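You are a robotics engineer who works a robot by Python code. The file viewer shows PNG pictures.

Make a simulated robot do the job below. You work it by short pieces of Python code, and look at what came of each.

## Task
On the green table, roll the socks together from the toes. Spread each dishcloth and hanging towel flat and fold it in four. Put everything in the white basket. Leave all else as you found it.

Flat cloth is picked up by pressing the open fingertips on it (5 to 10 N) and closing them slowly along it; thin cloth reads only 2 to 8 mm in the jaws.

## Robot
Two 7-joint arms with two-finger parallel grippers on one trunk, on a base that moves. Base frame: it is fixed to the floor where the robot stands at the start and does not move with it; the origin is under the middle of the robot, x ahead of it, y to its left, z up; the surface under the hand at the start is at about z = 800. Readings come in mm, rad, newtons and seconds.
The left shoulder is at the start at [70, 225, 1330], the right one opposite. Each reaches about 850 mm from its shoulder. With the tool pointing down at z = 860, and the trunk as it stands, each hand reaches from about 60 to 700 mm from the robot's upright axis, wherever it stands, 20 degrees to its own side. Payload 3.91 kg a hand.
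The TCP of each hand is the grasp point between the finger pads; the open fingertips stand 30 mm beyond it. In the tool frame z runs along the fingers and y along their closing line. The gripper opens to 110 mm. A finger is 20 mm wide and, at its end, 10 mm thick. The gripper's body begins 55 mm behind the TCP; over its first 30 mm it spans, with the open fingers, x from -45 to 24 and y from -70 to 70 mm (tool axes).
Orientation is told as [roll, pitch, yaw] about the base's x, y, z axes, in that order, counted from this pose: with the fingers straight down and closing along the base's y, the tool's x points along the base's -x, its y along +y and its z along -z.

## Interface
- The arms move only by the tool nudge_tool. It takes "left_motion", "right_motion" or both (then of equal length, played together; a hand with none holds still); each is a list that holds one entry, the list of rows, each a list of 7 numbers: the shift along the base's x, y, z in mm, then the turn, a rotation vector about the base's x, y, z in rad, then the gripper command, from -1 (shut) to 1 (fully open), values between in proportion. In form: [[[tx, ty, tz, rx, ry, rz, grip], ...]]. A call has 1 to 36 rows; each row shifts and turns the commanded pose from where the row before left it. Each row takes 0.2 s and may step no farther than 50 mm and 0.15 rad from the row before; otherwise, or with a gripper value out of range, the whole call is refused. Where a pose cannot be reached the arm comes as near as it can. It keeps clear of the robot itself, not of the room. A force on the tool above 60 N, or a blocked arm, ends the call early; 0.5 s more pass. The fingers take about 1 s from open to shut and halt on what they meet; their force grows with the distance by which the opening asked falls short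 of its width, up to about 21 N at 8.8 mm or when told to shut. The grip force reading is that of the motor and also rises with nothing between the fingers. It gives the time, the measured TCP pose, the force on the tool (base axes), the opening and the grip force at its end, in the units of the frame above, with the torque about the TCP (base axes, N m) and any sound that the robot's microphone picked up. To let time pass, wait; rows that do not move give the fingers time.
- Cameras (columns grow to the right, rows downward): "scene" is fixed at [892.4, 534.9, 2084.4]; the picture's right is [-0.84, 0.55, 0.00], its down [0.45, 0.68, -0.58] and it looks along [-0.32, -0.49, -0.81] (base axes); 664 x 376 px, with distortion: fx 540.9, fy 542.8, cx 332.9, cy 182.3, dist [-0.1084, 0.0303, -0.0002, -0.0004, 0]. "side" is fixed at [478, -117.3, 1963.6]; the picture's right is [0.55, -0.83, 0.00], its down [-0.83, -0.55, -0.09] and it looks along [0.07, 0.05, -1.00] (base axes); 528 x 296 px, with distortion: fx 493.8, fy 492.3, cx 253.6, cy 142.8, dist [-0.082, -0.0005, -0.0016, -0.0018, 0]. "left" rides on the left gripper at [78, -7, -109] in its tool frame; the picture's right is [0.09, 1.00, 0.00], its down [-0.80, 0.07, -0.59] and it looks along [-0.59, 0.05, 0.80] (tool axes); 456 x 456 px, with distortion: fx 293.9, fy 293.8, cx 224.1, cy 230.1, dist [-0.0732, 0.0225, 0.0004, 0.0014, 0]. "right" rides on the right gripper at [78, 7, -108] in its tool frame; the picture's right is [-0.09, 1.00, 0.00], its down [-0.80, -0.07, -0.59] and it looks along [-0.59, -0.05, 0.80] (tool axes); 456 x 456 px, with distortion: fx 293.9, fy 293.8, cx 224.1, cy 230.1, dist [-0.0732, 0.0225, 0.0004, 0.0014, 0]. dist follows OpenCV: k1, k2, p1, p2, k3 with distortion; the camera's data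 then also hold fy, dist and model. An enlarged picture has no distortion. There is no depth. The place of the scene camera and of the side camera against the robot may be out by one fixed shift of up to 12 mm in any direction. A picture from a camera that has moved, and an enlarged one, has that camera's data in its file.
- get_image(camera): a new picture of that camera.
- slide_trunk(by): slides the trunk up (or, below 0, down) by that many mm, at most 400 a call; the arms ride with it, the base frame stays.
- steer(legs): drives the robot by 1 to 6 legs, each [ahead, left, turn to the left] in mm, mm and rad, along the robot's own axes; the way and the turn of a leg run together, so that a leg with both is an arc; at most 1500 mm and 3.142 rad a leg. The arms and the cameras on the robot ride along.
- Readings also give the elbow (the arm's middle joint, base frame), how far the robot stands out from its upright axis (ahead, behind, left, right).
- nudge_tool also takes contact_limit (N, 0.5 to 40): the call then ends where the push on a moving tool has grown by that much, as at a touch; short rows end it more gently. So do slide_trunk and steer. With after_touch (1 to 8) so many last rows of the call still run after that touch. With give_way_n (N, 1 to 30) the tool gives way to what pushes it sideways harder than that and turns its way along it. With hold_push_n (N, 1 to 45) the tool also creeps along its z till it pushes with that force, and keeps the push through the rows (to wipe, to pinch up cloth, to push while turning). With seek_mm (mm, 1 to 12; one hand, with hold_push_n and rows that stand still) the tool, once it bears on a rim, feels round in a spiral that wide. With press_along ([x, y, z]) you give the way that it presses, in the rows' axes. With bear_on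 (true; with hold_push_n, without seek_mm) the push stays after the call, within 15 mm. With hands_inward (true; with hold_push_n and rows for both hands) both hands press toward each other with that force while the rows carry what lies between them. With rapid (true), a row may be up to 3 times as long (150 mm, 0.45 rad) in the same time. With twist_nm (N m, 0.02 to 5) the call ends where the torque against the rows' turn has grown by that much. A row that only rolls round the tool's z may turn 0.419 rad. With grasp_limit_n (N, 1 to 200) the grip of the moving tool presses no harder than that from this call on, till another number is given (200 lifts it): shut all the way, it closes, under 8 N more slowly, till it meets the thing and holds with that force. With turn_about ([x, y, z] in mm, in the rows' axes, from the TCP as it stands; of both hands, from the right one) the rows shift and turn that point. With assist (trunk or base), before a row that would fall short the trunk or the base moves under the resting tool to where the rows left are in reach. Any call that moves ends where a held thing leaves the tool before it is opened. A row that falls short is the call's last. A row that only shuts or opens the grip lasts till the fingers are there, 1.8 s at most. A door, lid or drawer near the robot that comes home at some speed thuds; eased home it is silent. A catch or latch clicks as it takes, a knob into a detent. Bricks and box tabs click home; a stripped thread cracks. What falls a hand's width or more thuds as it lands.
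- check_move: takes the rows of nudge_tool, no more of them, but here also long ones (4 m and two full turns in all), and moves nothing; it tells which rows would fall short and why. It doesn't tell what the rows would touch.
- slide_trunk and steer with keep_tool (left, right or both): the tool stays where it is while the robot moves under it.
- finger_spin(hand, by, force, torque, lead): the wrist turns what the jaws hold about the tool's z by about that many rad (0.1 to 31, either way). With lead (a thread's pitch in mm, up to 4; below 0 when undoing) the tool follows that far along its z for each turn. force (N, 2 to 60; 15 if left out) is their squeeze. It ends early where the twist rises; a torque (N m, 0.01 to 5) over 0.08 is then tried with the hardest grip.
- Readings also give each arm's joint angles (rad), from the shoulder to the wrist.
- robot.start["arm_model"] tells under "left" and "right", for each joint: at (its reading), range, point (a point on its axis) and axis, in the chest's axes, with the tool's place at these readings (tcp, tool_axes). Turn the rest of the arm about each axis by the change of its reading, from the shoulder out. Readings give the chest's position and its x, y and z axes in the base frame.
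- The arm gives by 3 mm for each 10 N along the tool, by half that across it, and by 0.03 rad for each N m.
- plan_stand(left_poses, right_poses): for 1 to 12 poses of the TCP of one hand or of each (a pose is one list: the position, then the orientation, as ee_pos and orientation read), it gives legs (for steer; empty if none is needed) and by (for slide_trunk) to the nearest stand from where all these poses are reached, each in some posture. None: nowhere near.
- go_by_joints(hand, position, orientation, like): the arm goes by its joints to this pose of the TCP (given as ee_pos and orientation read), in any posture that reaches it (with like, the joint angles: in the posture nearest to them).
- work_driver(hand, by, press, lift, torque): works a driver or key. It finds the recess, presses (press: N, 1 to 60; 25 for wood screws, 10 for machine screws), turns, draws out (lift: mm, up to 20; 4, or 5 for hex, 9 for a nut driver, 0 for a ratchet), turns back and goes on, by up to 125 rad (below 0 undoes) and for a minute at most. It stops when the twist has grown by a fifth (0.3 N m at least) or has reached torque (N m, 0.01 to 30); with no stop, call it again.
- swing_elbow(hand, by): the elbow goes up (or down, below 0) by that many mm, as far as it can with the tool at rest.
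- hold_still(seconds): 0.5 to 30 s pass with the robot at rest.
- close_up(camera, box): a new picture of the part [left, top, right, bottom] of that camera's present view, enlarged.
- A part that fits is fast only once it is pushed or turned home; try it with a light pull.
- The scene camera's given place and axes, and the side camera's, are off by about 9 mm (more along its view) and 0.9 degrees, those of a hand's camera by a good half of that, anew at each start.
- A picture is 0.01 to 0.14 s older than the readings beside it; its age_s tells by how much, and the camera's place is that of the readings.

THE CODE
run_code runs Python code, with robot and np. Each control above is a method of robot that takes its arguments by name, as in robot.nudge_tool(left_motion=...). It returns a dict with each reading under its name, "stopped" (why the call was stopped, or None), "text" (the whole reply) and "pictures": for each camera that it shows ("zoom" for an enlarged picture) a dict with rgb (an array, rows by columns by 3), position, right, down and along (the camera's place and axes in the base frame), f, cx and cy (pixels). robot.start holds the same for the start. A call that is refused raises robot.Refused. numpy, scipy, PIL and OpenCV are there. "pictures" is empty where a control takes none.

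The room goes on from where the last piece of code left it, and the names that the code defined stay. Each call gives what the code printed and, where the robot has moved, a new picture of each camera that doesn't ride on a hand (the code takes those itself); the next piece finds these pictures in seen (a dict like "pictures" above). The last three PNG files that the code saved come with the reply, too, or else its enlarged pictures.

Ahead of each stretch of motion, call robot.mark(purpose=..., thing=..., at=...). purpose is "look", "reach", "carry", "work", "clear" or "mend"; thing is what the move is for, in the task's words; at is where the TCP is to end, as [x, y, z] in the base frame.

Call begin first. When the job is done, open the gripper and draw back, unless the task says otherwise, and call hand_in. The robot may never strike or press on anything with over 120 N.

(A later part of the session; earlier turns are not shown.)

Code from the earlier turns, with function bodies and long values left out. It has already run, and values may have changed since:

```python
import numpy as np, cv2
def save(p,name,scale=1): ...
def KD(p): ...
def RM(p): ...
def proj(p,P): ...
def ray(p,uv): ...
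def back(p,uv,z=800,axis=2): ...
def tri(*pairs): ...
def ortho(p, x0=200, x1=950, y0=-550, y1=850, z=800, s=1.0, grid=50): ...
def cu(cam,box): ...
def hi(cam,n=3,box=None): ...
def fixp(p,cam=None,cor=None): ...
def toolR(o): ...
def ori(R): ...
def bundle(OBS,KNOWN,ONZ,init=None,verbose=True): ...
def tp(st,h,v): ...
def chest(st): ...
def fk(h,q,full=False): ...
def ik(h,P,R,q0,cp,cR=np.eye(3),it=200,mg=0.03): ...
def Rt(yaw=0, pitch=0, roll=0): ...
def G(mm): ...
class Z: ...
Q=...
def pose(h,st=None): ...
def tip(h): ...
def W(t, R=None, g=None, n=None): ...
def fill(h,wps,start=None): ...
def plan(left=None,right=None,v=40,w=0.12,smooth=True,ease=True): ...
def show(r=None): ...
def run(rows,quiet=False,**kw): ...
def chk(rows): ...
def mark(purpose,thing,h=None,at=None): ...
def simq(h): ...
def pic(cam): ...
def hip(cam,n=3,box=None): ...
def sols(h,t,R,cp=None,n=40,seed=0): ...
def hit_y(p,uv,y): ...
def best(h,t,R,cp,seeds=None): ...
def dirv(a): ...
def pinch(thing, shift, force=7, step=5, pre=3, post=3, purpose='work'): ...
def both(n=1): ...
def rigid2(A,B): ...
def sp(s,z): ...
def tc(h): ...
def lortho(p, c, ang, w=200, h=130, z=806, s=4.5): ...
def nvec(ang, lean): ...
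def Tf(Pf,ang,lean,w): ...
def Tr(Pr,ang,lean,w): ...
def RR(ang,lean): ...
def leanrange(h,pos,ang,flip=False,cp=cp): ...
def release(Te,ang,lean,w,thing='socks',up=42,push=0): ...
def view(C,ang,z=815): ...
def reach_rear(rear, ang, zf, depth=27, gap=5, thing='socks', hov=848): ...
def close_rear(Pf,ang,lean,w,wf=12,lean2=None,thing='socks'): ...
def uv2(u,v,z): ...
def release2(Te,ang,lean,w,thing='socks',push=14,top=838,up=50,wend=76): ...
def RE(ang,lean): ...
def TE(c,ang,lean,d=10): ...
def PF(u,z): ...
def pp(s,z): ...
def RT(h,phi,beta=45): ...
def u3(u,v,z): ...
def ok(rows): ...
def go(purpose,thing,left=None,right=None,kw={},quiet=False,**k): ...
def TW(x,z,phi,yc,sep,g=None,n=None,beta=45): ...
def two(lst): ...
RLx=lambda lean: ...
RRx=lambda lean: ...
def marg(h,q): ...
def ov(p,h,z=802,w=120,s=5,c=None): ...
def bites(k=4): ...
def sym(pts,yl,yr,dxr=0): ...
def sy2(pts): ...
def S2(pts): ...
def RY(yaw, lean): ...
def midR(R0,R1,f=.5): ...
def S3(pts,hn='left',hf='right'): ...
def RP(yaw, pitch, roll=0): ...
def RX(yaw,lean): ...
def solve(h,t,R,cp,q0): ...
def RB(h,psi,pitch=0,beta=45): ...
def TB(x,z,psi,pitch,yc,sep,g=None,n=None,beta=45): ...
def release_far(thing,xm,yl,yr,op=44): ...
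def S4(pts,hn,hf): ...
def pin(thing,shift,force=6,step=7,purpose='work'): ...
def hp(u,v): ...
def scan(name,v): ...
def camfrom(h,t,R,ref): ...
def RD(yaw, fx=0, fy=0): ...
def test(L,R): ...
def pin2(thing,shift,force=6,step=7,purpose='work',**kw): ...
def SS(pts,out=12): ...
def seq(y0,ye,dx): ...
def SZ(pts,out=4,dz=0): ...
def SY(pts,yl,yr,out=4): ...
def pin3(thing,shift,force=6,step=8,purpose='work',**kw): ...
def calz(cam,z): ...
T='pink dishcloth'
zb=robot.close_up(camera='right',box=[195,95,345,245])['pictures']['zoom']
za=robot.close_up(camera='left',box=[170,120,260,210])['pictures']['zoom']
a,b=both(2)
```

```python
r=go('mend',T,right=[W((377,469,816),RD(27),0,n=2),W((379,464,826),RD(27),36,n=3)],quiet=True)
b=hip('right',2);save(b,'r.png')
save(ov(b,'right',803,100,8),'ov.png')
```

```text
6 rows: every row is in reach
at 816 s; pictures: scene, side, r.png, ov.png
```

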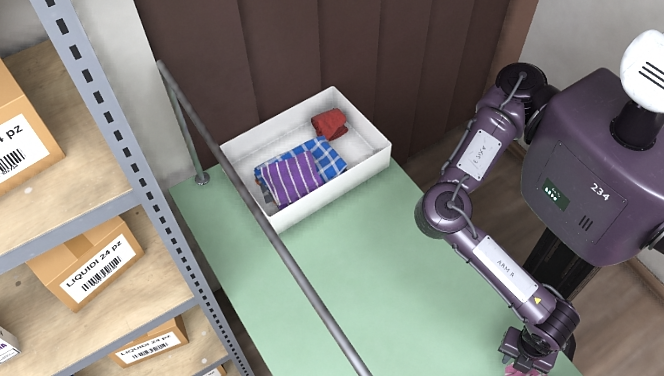

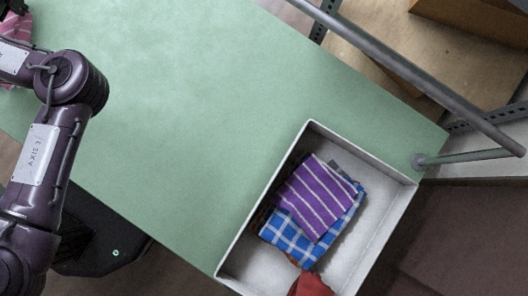

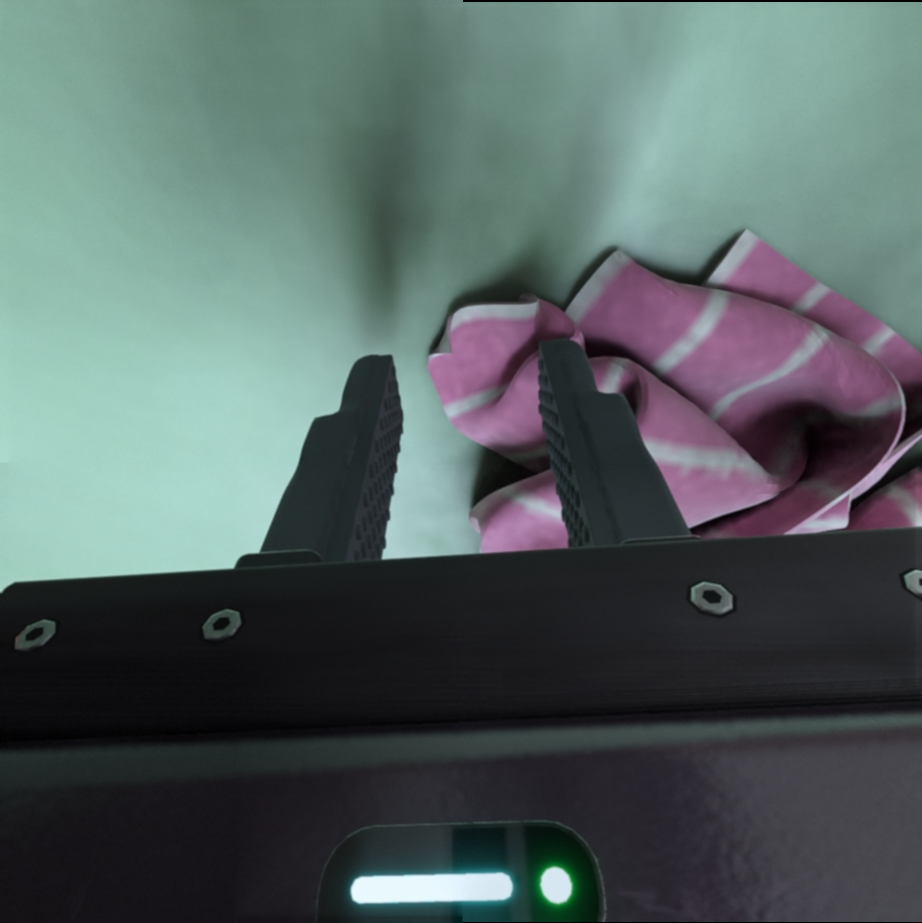

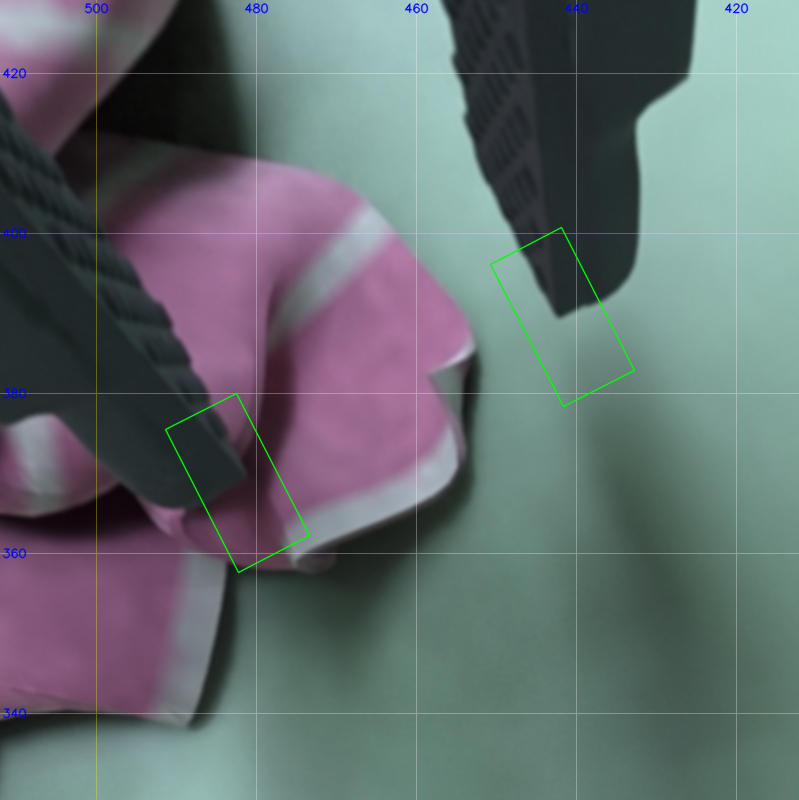

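```python
r=go('mend',T,right=[W((390,465,802.5),RD(27,-2,4),36,n=3)],quiet=True)
b0=hip('right',2)
r=pin3(T,{'right':(0,0,0)},force=7,step=6,purpose='mend')
a,b=both(2);save(b0,'r.png')
```

```text
3 rows: every row is in reach
pinch 825.0 [('right', array([389.8, 466.3, 803.1]), 7.8, 5.2, [0.1, 1.0, 6.8])] None
at 825 s; pictures: scene, side, hands.png, r.png
```

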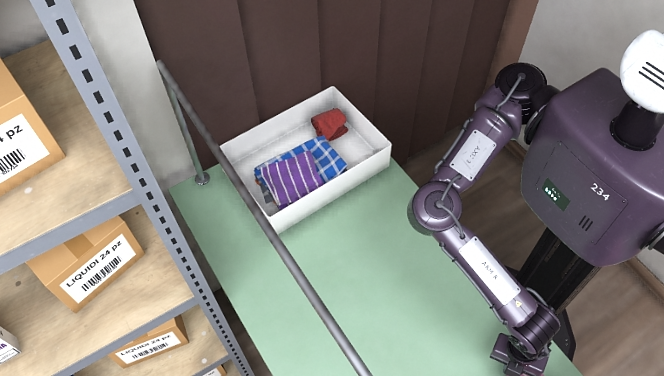

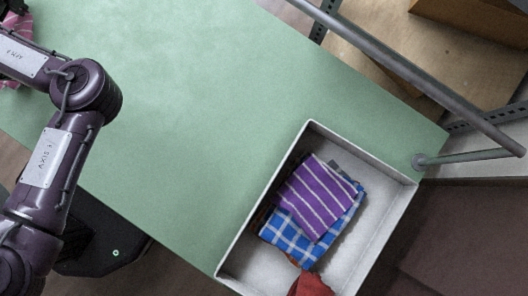

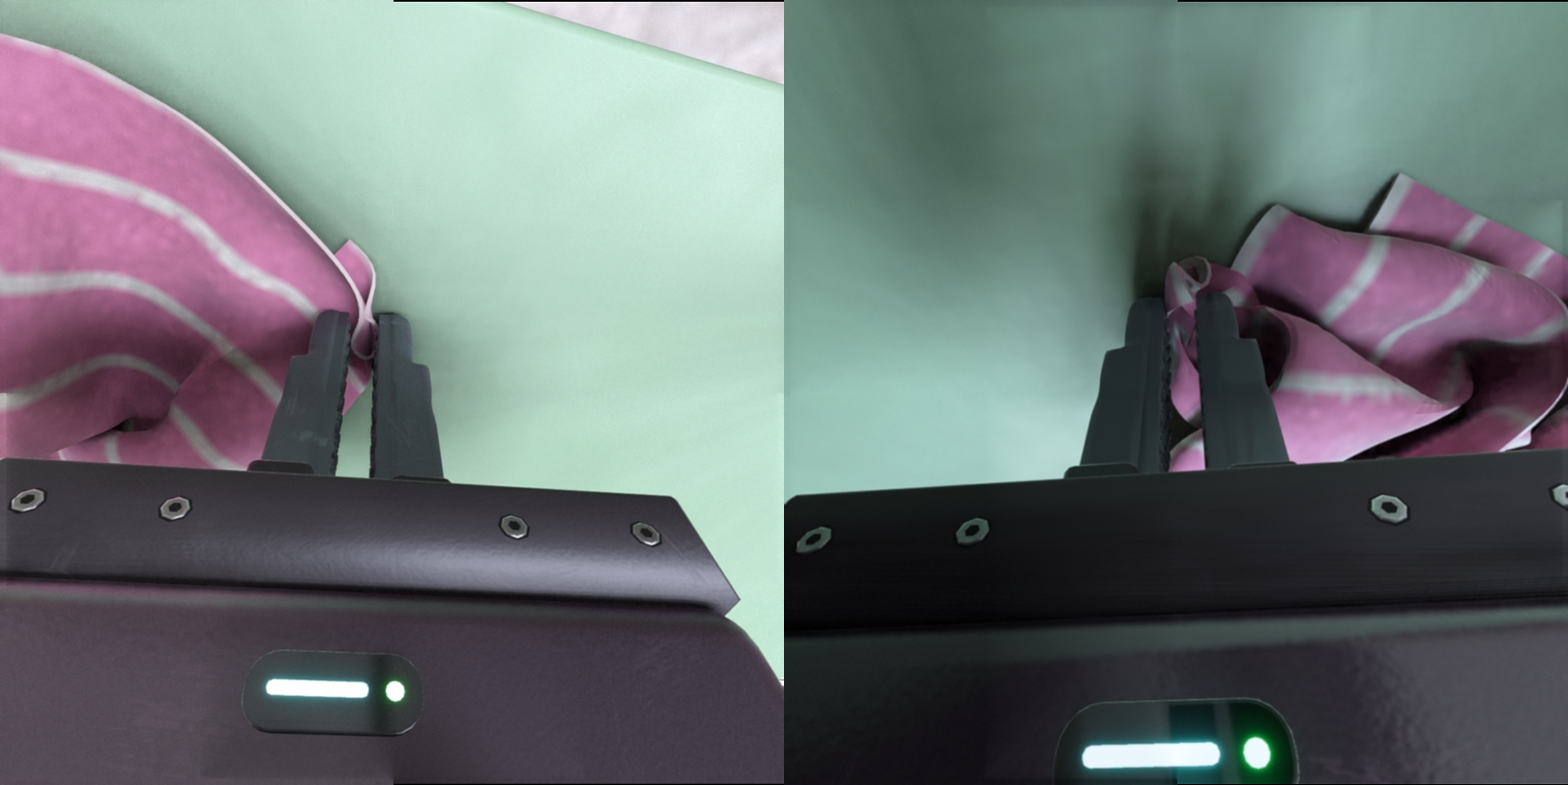

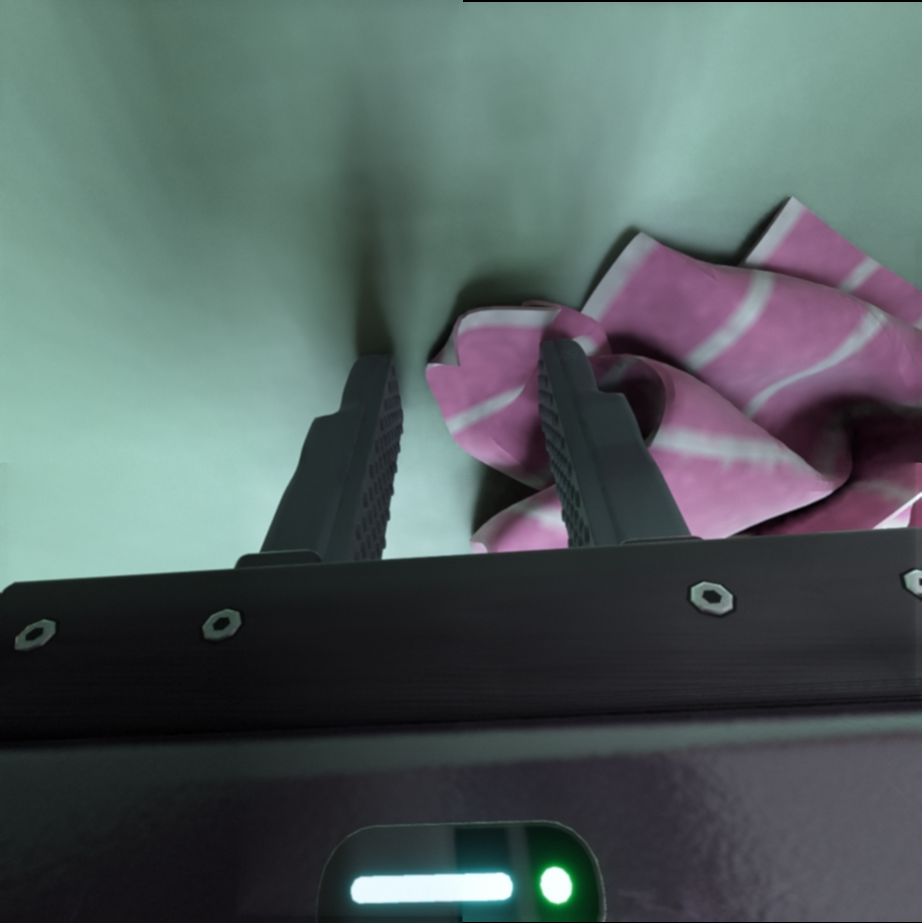

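```python
L=[W((521,578,808),RD(276),0,n=2),W((523,574,855),RD(276,1,-2),0,n=2),W((560,520,960),RD(274,8,-12),0),W((620,420,1060),RD(272,16,-22),0),W((658,352,1102),RD(270,20,-28),0,n=4)]
R=[W((390,466,808),RD(27,-2,4),0,n=2),W((397,455,855),RD(32,0,5),0,n=2),W((480,335,960),RD(55,8,12),0),W((600,210,1060),RD(76,16,22),0),W((658,132,1102),RD(90,20,28),0,n=4)]
r=go('work',T,left=L,right=R,v=38)
a,b=both(2)
z=robot.close_up(camera='scene',box=[290,230,470,376])['pictures']['zoom'];save(z,'z1.png',1.8)
```

```text
19 rows: every row is in reach
t 830.0 stopped: None
  L tip [ 657.5  351.9 1100.2] rpy [ 21.6 -26.9 -95.3] F [2.9, -1.1, 1.7] open 7.6 gf 9.8 q [ 1.86  0.71 -1.67  1.81 -1.01  0.11  1.18] el [400.0, 727.0, 1332.0]
  R tip [ 657.5  131.1 1098.8] rpy [-21.9 -27.6  95.3] F [0.6, 0.2, 1.4] open 3.0 gf 20.9 q [ 1.87  1.1  -1.7   1.83 -1.06  0.27  0.84] el [314.0, -162.0, 1310.0]
   left joints allow a turn about the tool's z of: [4.538, -1.92] | right joints allow a turn about the tool's z of: [2.269, -4.014]
at 832 s; pictures: scene, side, hands.png, z1.png
```

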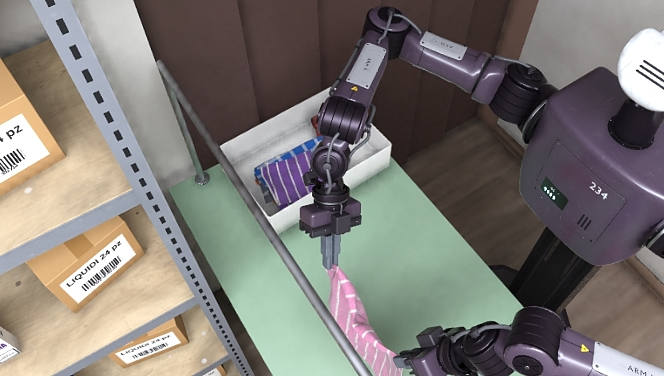

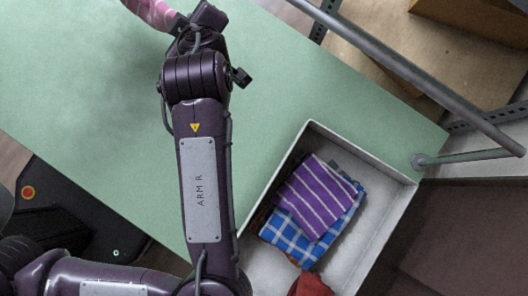

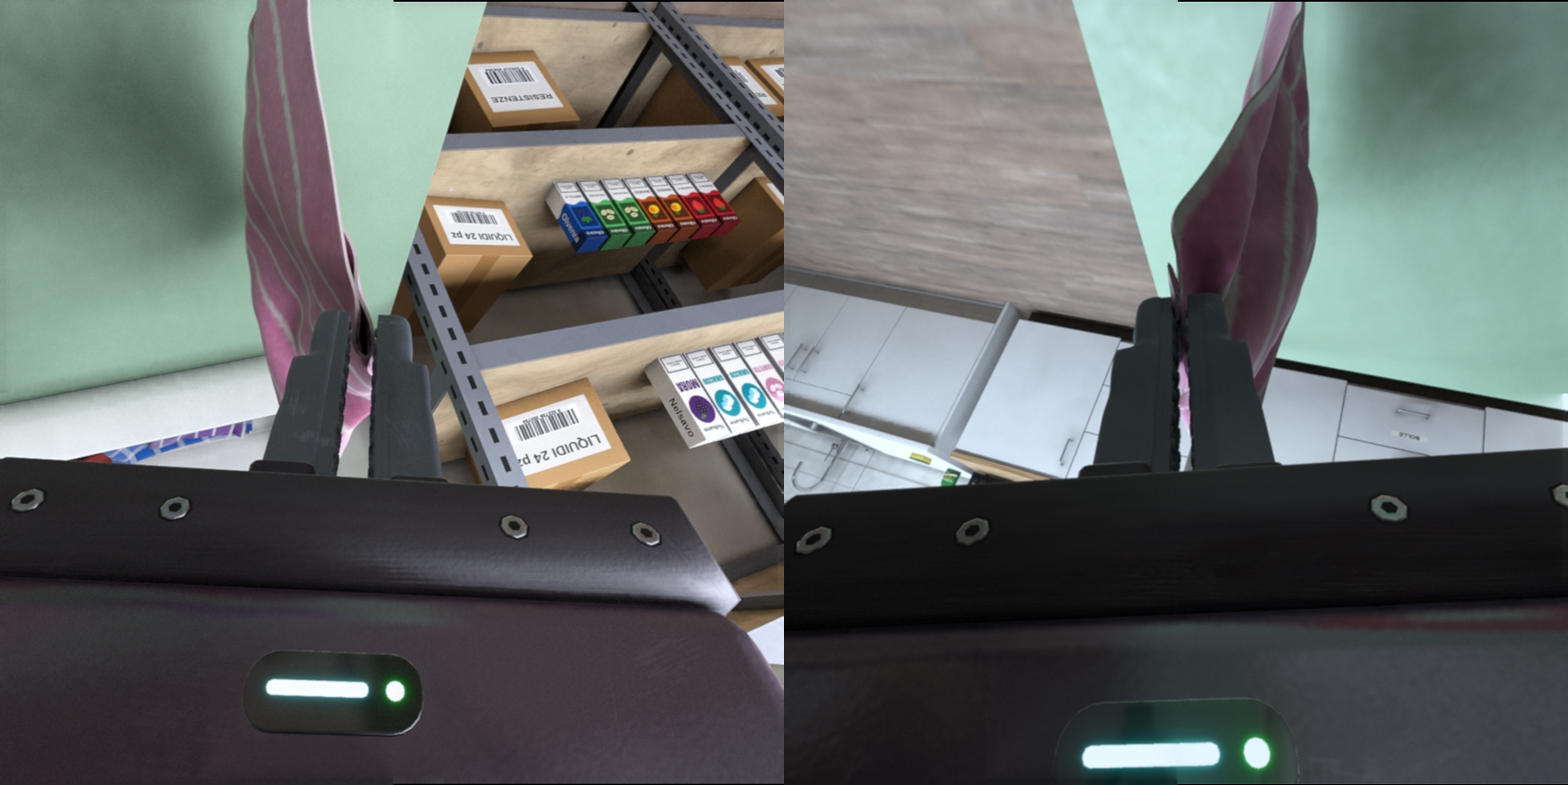

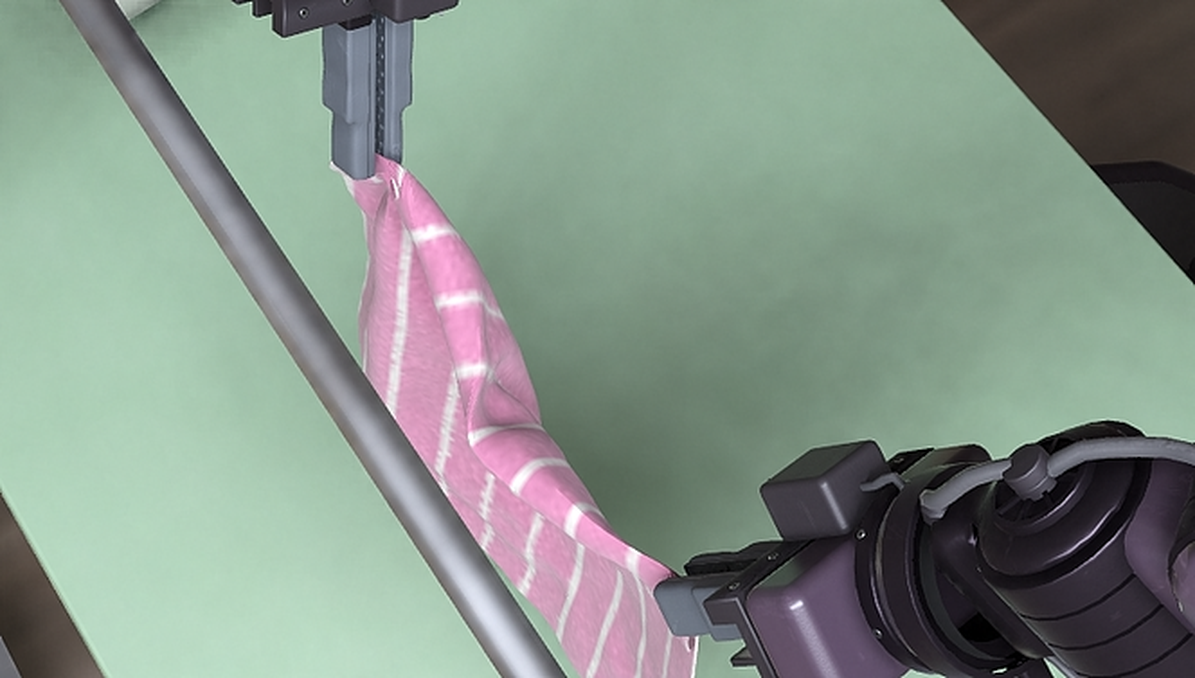

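```python
L=[W((670,367,1092),RD(270,20,-28),0,n=4)]
R=[W((670,115,1092),RD(90,20,28),0,n=4)]
r=go('work',T,left=L,right=R,v=36)
a,b=both(2)
z=robot.close_up(camera='scene',box=[295,250,435,376])['pictures']['zoom'];save(z,'z1.png',2)
zs=robot.close_up(camera='side',box=[100,0,220,70])['pictures']['zoom'];save(zs,'z2.png',1.7)
```

```text
5 rows: every row is in reach
t 833.4 stopped: None
  L tip [ 670.6  367.7 1092.3] rpy [ 21.7 -27.6 -95.3] F [2.5, -0.7, 1.0] open 1.9 gf 21.3 q [ 1.83  0.74 -1.69  1.77 -0.98  0.12  1.12] el [396.0, 734.0, 1326.0]
  R tip [ 670.   115.4 1091.8] rpy [-21.5 -27.3  95. ] F [0.6, 1.9, -0.9] open 3.0 gf 21.2 q [ 1.86  1.09 -1.71  1.76 -1.06  0.29  0.78] el [317.0, -161.0, 1309.0]
   left joints allow a turn about the tool's z of: [4.538, -1.92] | right joints allow a turn about the tool's z of: [2.269, -4.014]
at 834 s; pictures: scene, side, hands.png, z1.png, z2.png
```

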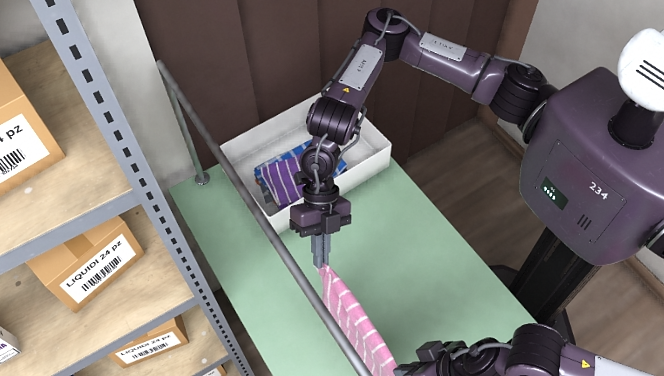

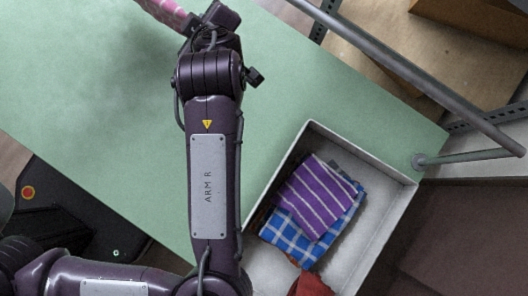

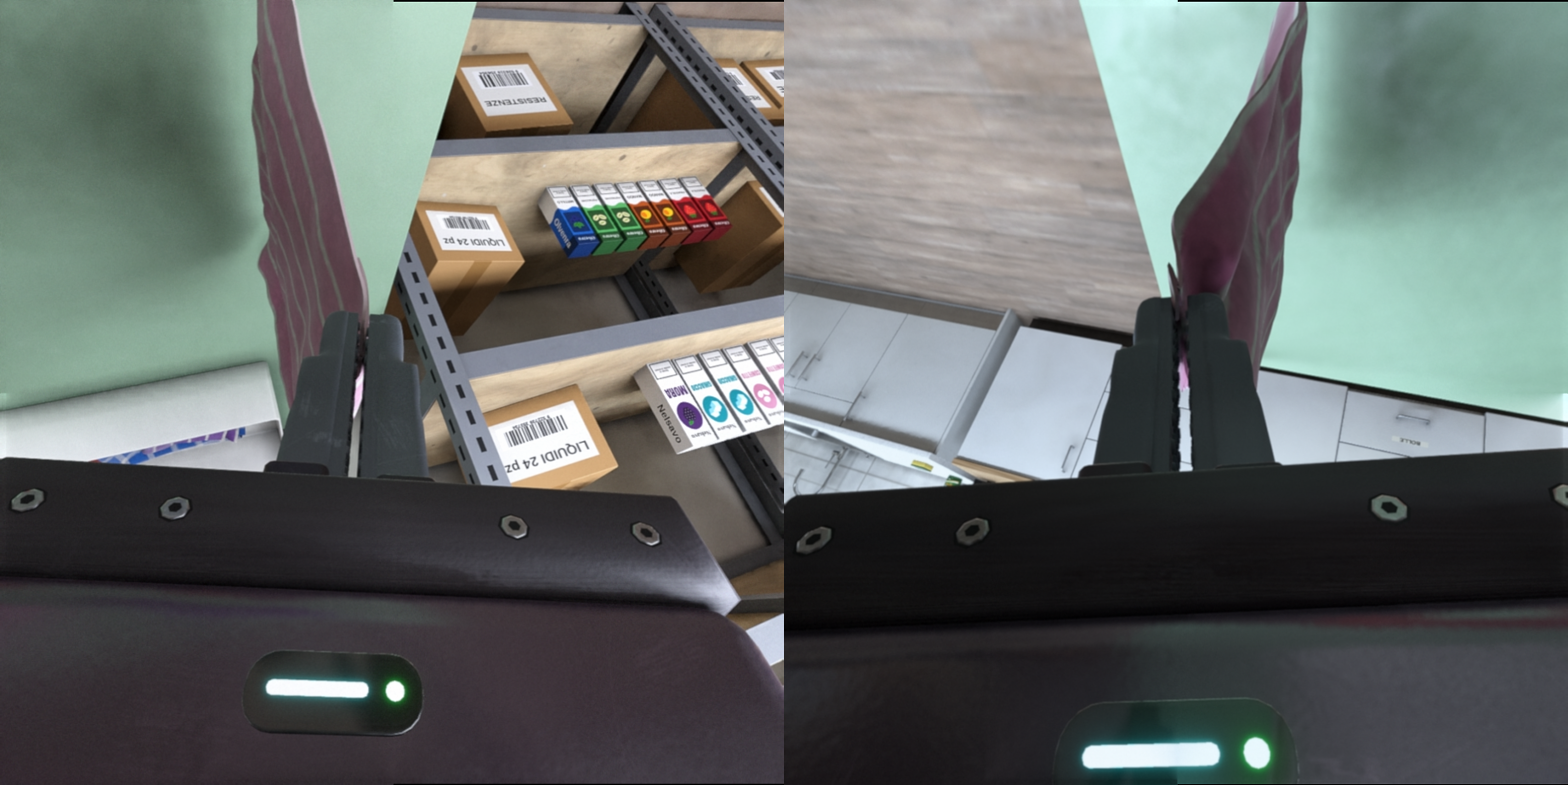

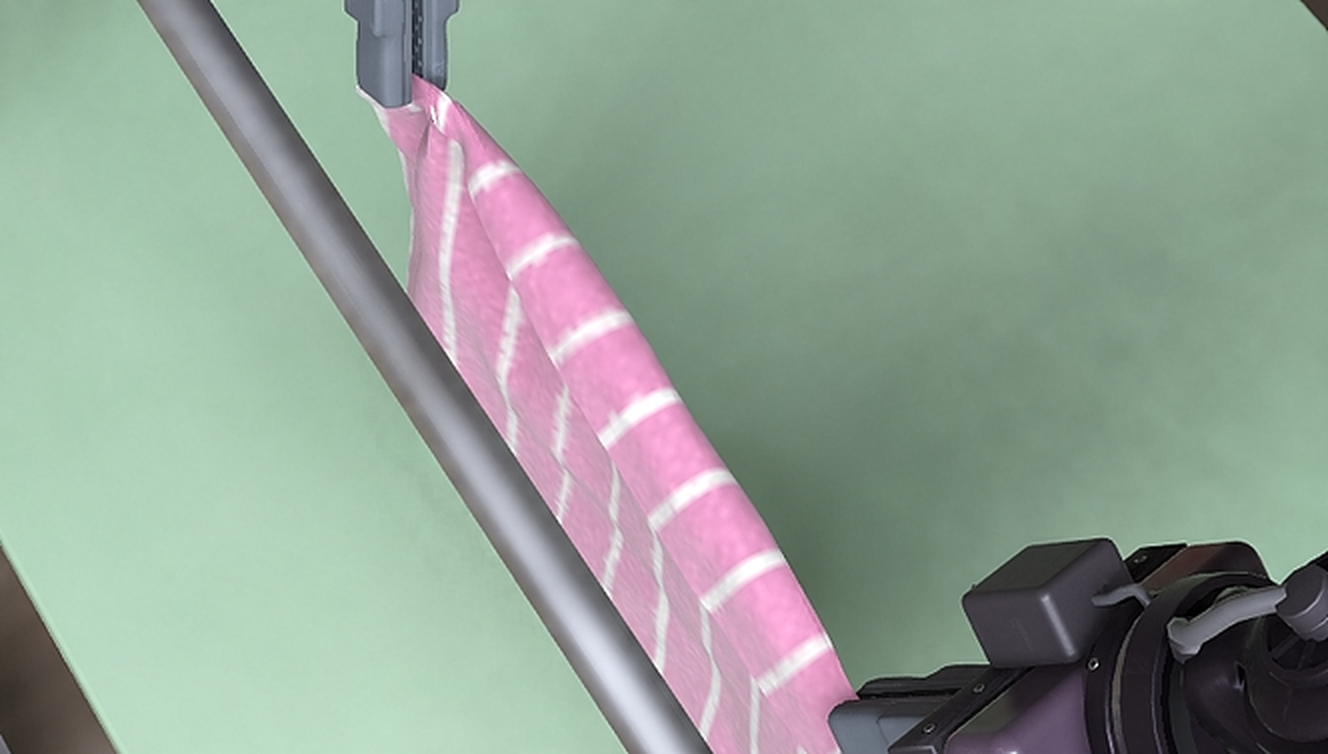

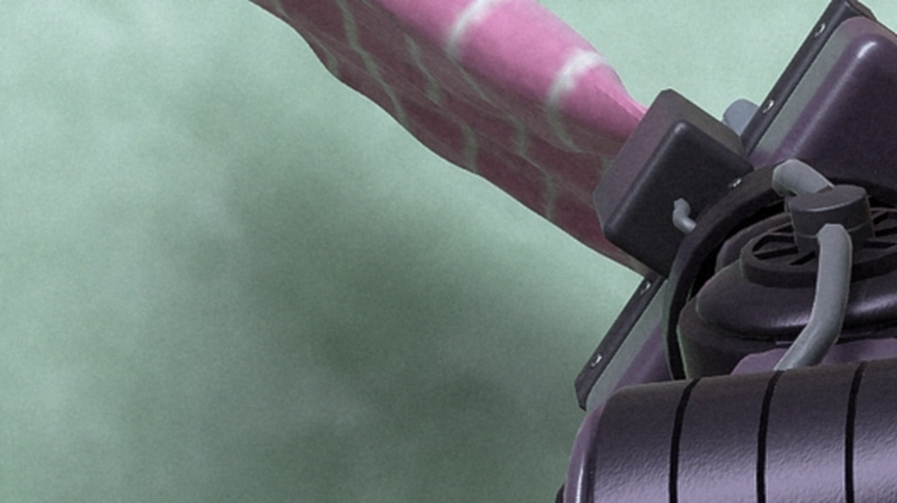

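```python
P=[(637,1066,0,22,28,2),(577,1035,3,24,27,2),(483,947,8,25,26,None),(408,862,14,25,25,3),(378,826,17,24,24,2),(370,816,18,24,24,2)]
L=[W((x,367,z),RD(270-yw,fx,-fy),None,n) for x,z,yw,fx,fy,n in P]
R=[W((x,115,z),RD(90+yw,fx,fy),None,n) for x,z,yw,fx,fy,n in P]
r=go('work',T,left=L,right=R,v=38)
a,b=both(2)
p=pic('side');ps=pic('scene')
save(np.hstack([ortho(ps,280,700,30,450,802,1.7,50),ortho(p,280,700,30,450,802,1.7,50)]),'o.png')
z=robot.close_up(camera='scene',box=[385,235,525,365])['pictures']['zoom'];save(z,'z1.png',2)
```

```text
16 rows: every row is in reach
t 837.6 stopped: None
  L tip [369.5 367.7 816. ] rpy [  31.2  -14.9 -112.2] F [1.7, -1.0, 1.3] open 1.9 gf 20.9 q [ 0.96  0.95 -2.17  2.32  0.2  -0.88 -0.07] el [315.0, 781.0, 1148.0]
  R tip [370.2 114.4 816.8] rpy [-31.2 -14.7 112.1] F [1.7, -1.1, 0.3] open 3.0 gf 21.3 q [ 1.    1.6  -2.18  2.35  0.05 -0.35 -0.27] el [168.0, -204.0, 1252.0]
   left joints allow a turn about the tool's z of: [3.316, -4.538] | right joints allow a turn about the tool's z of: [3.142, -2.618]
at 838 s; pictures: scene, side, hands.png, o.png, z1.png
```

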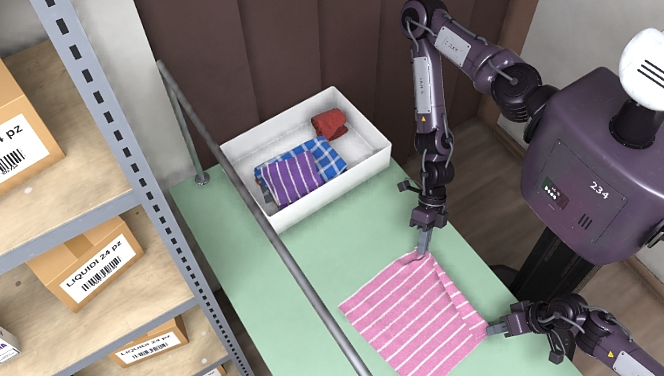

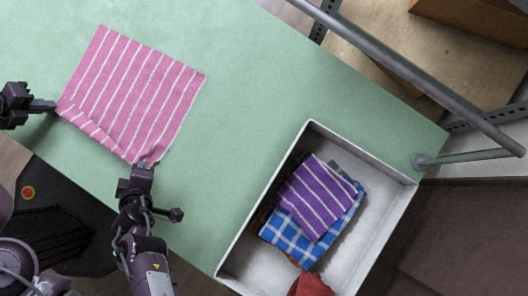

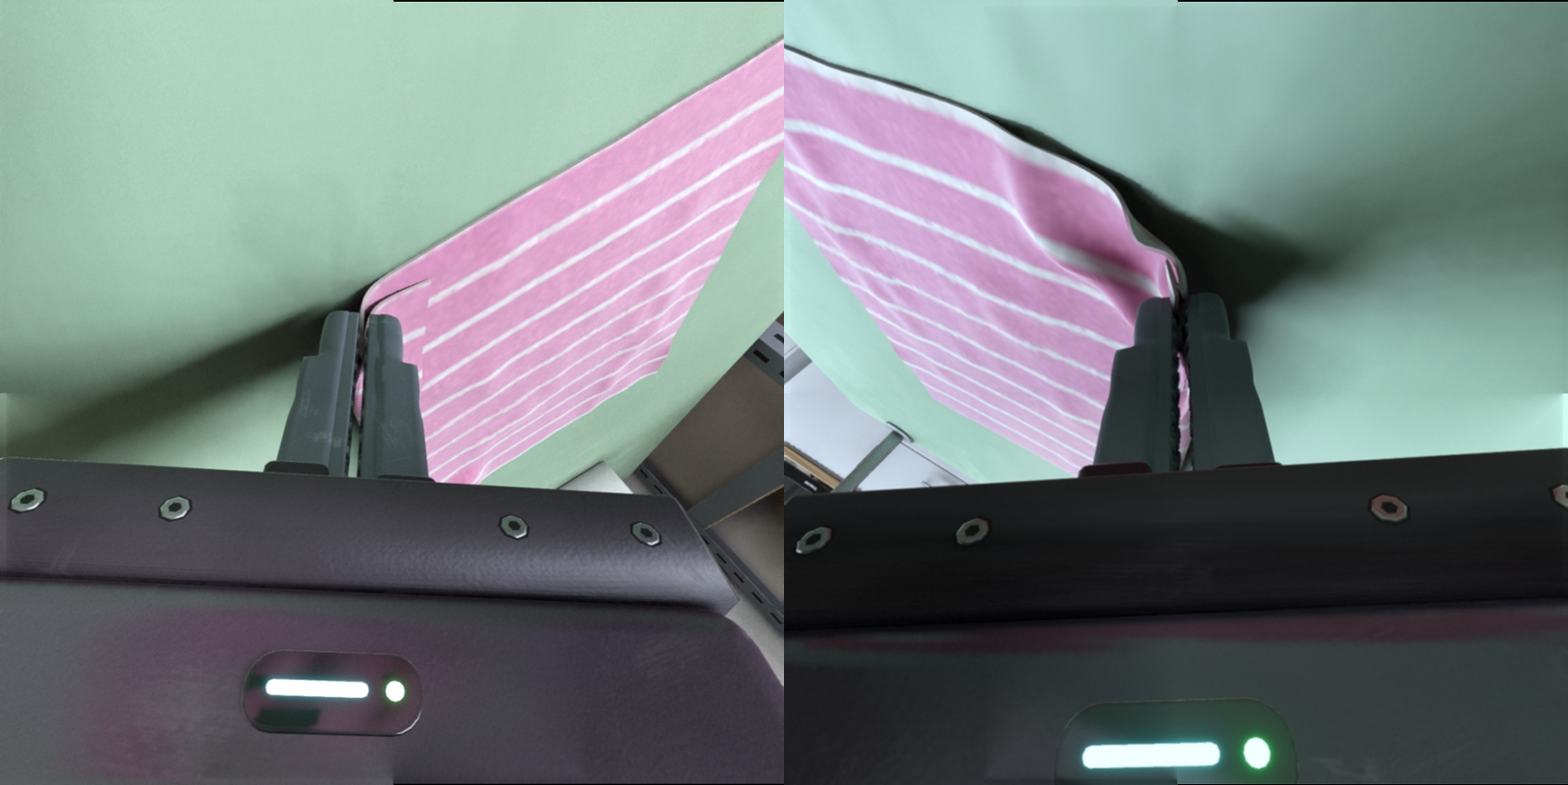

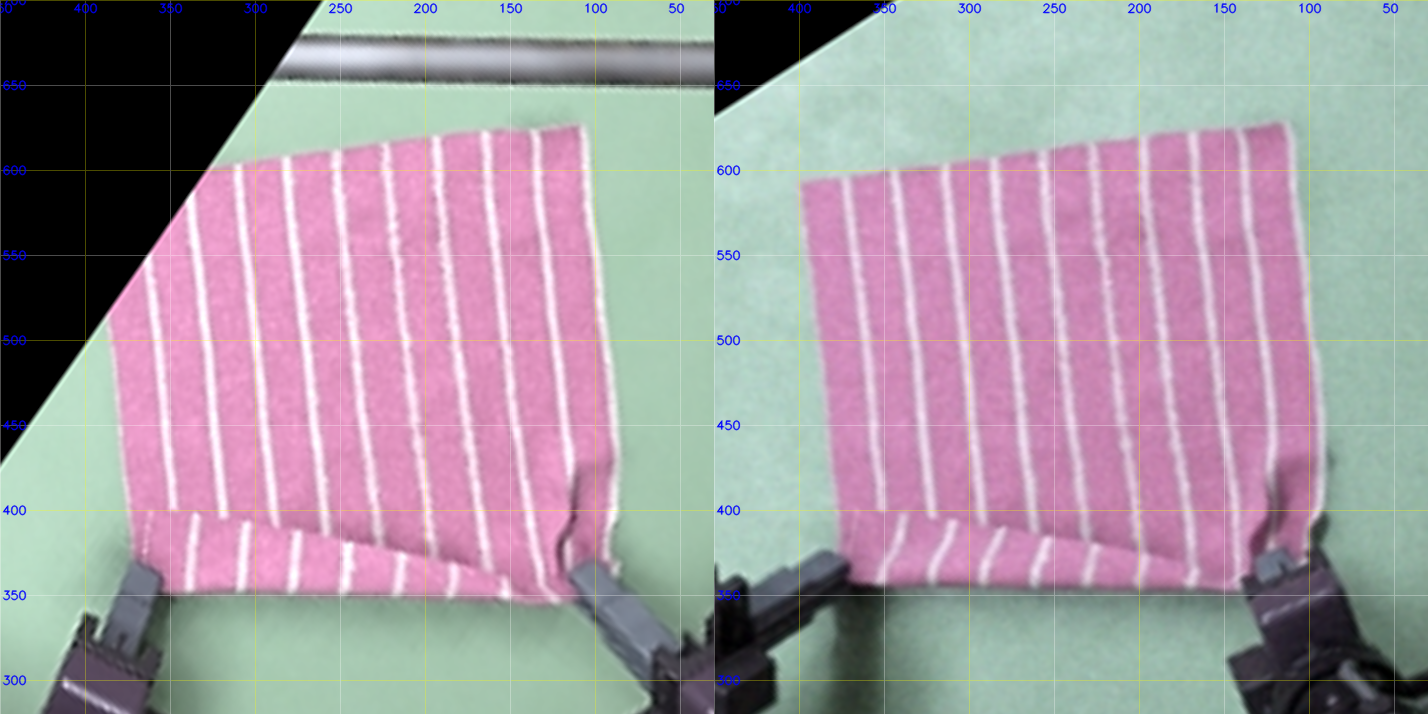

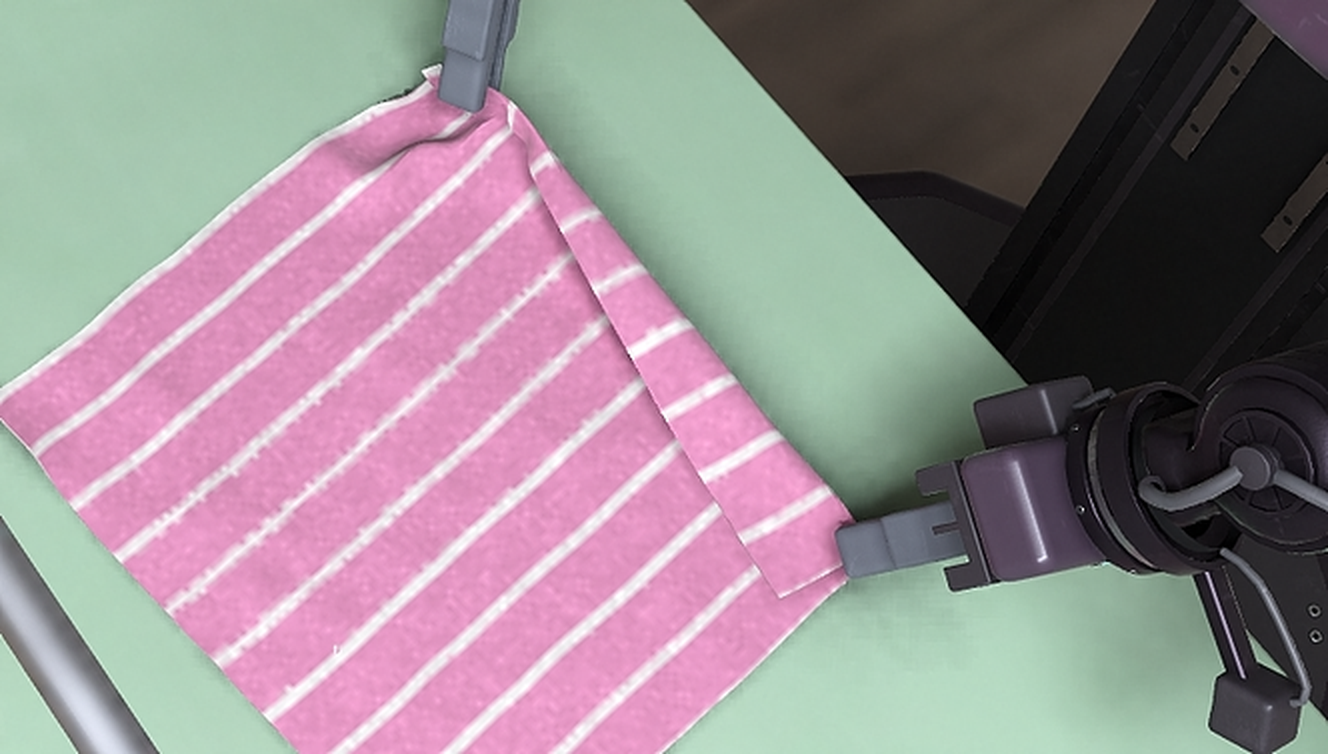

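```python
L=[W((362,371,817),RD(252,23,-23),26,n=4),W((354,378,829),RD(254,19,-19),30,n=2),W((372,372,856),RD(262,9,-10),22,n=2)]
R=[W((360,106,817),RD(110,23,23),26,n=4),W((350,96,828),RD(114,19,19),32,n=2),W((350,102,858),RD(120,10,12),36,n=2)]
r=go('clear',T,left=L,right=R,quiet=True)
a,b=both(2)
p=pic('side');ps=pic('scene')
save(np.hstack([ortho(ps,280,700,30,450,802,1.7,50),ortho(p,280,700,30,450,802,1.7,50)]),'o.png')
z=robot.close_up(camera='scene',box=[385,235,525,365])['pictures']['zoom'];save(z,'z1.png',2)
```

```text
10 rows: every row is in reach
at 840 s; pictures: scene, side, hands.png, o.png, z1.png
```

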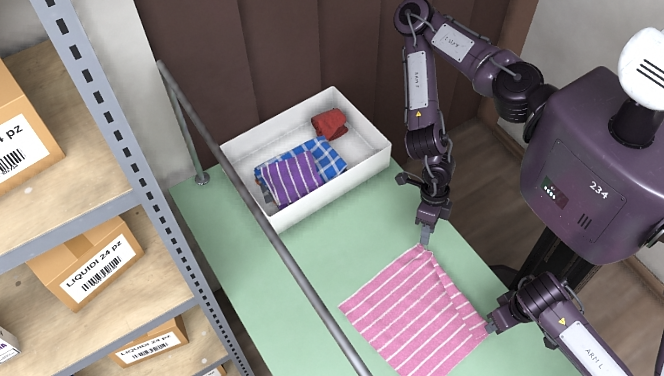

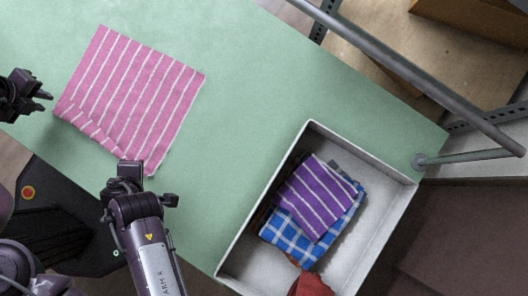

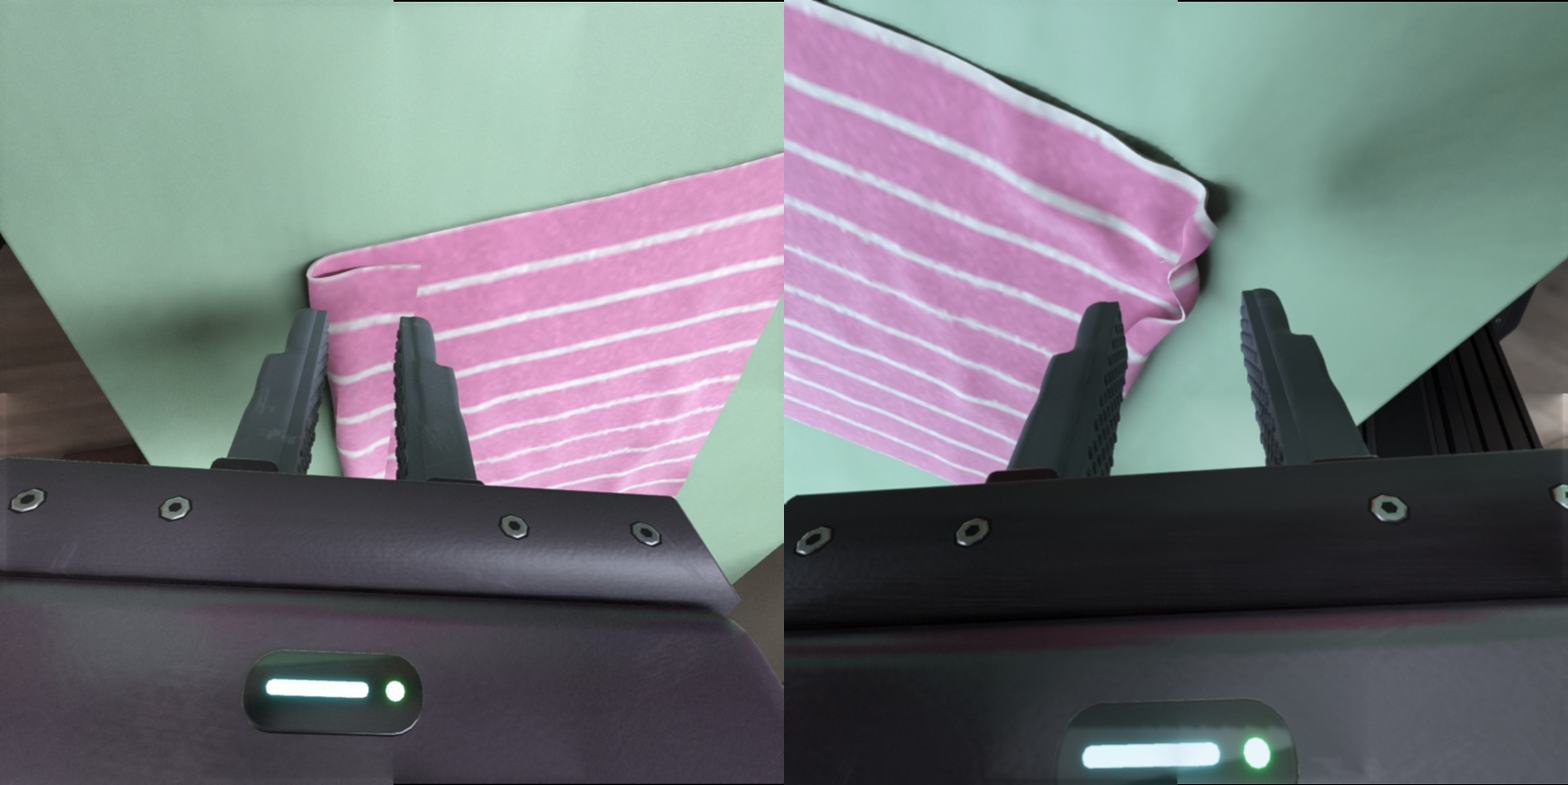

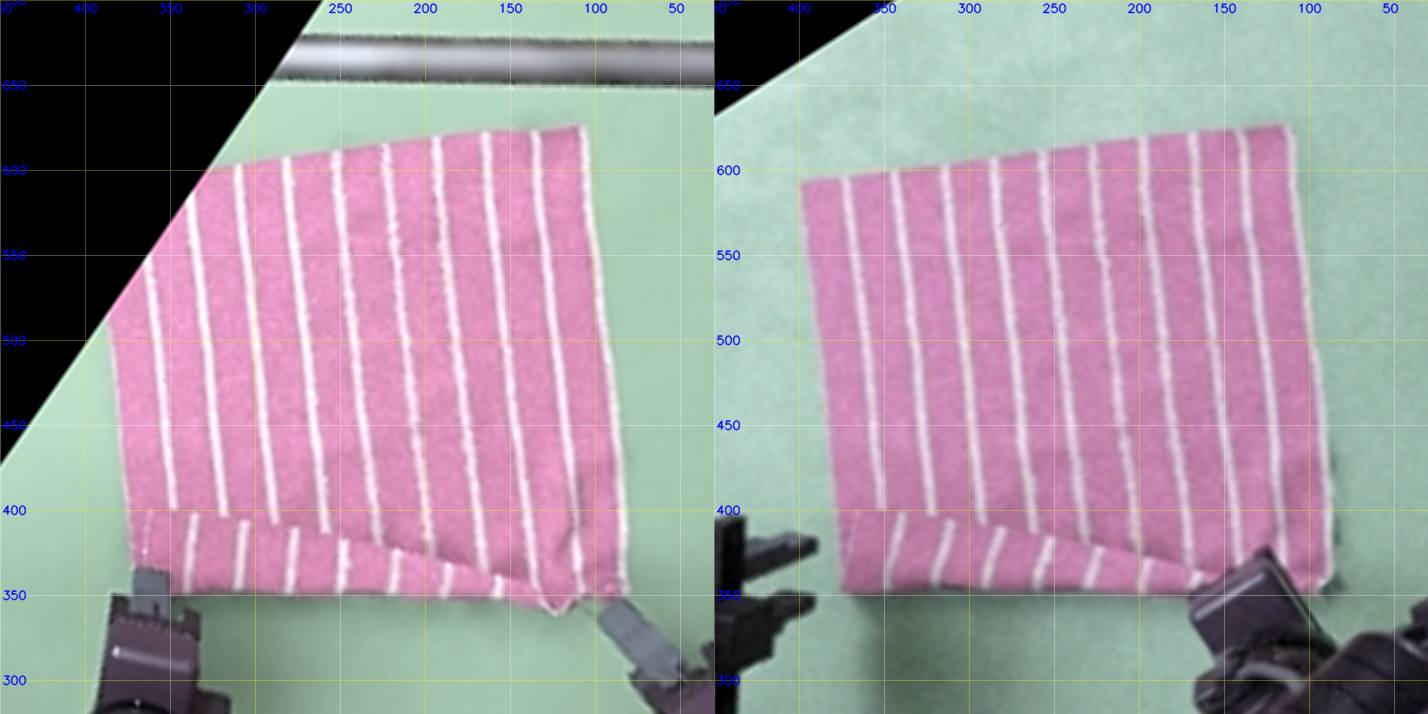

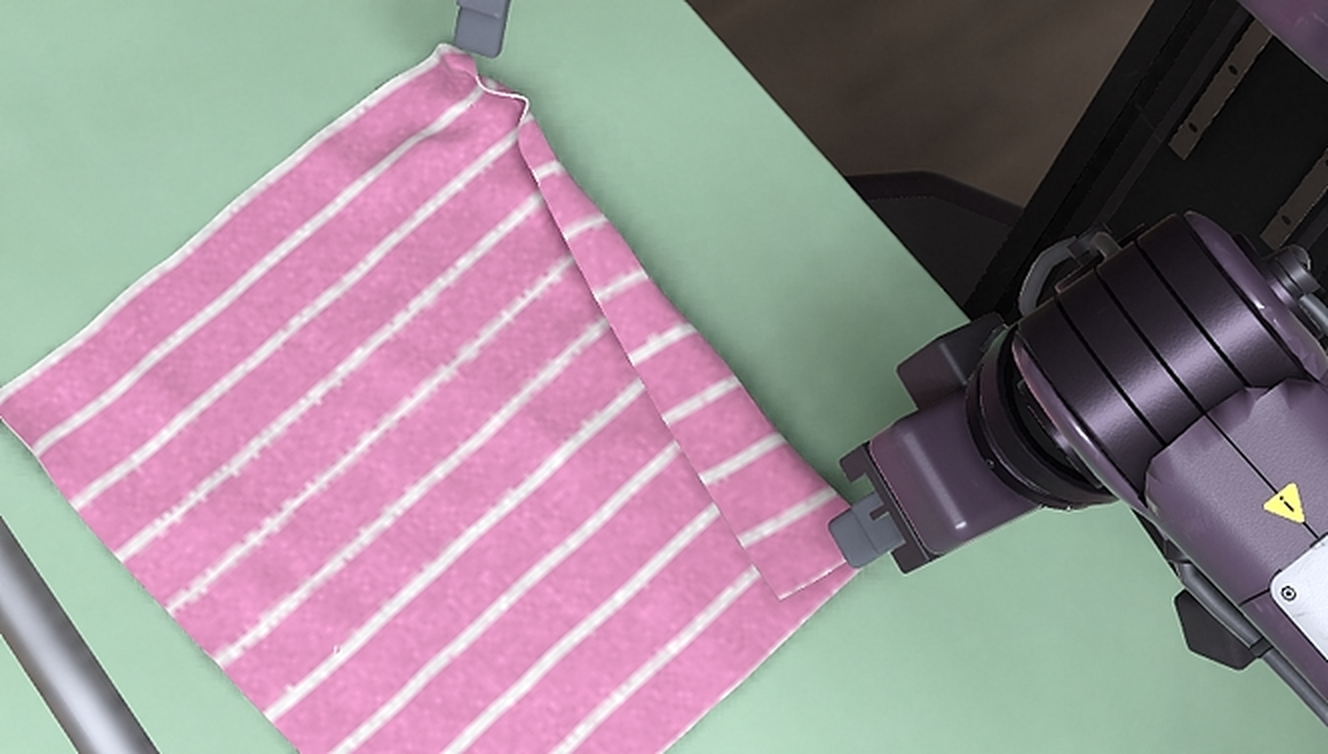

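```python
L=[W((400,352,842),RD(272,2,-3),8,n=2),W((418,340,815),RD(276,-1.2,0),4,n=2),W((418,340,803),RD(276,-1.2,0),4,n=2)]
R=[W((378,135,845),RD(105,3,5),10,n=2),W((390,152,816),RD(96,-1.2,0),4,n=2),W((390,152,803),RD(96,-1.2,0),4,n=2)]
r=go('mend',T,left=L,right=R)
a,b=both(2)
```

```text
8 rows: every row is in reach
t 842.2 stopped: None
  L tip [417.7 340.5 802.6] rpy [ -1.3   0.  -83.7] F [0.3, 0.5, 1.2] open 5.7 gf 0.1 q [ 1.33  0.28 -1.92  1.85 -1.23 -0.32  1.66] el [451.0, 612.0, 1190.0]
  R tip [390.3 152.9 802.8] rpy [ 1.   0.1 96.1] F [1.6, -1.2, -0.1] open 5.1 gf 0.2 q [ 1.18  0.87 -1.82  2.14 -1.24 -0.49  1.12] el [359.0, -119.0, 1182.0]
   left joints allow a turn about the tool's z of: [5.061, -1.396] | right joints allow a turn about the tool's z of: [1.92, -4.363]
at 842 s; pictures: scene, side, hands.png
```

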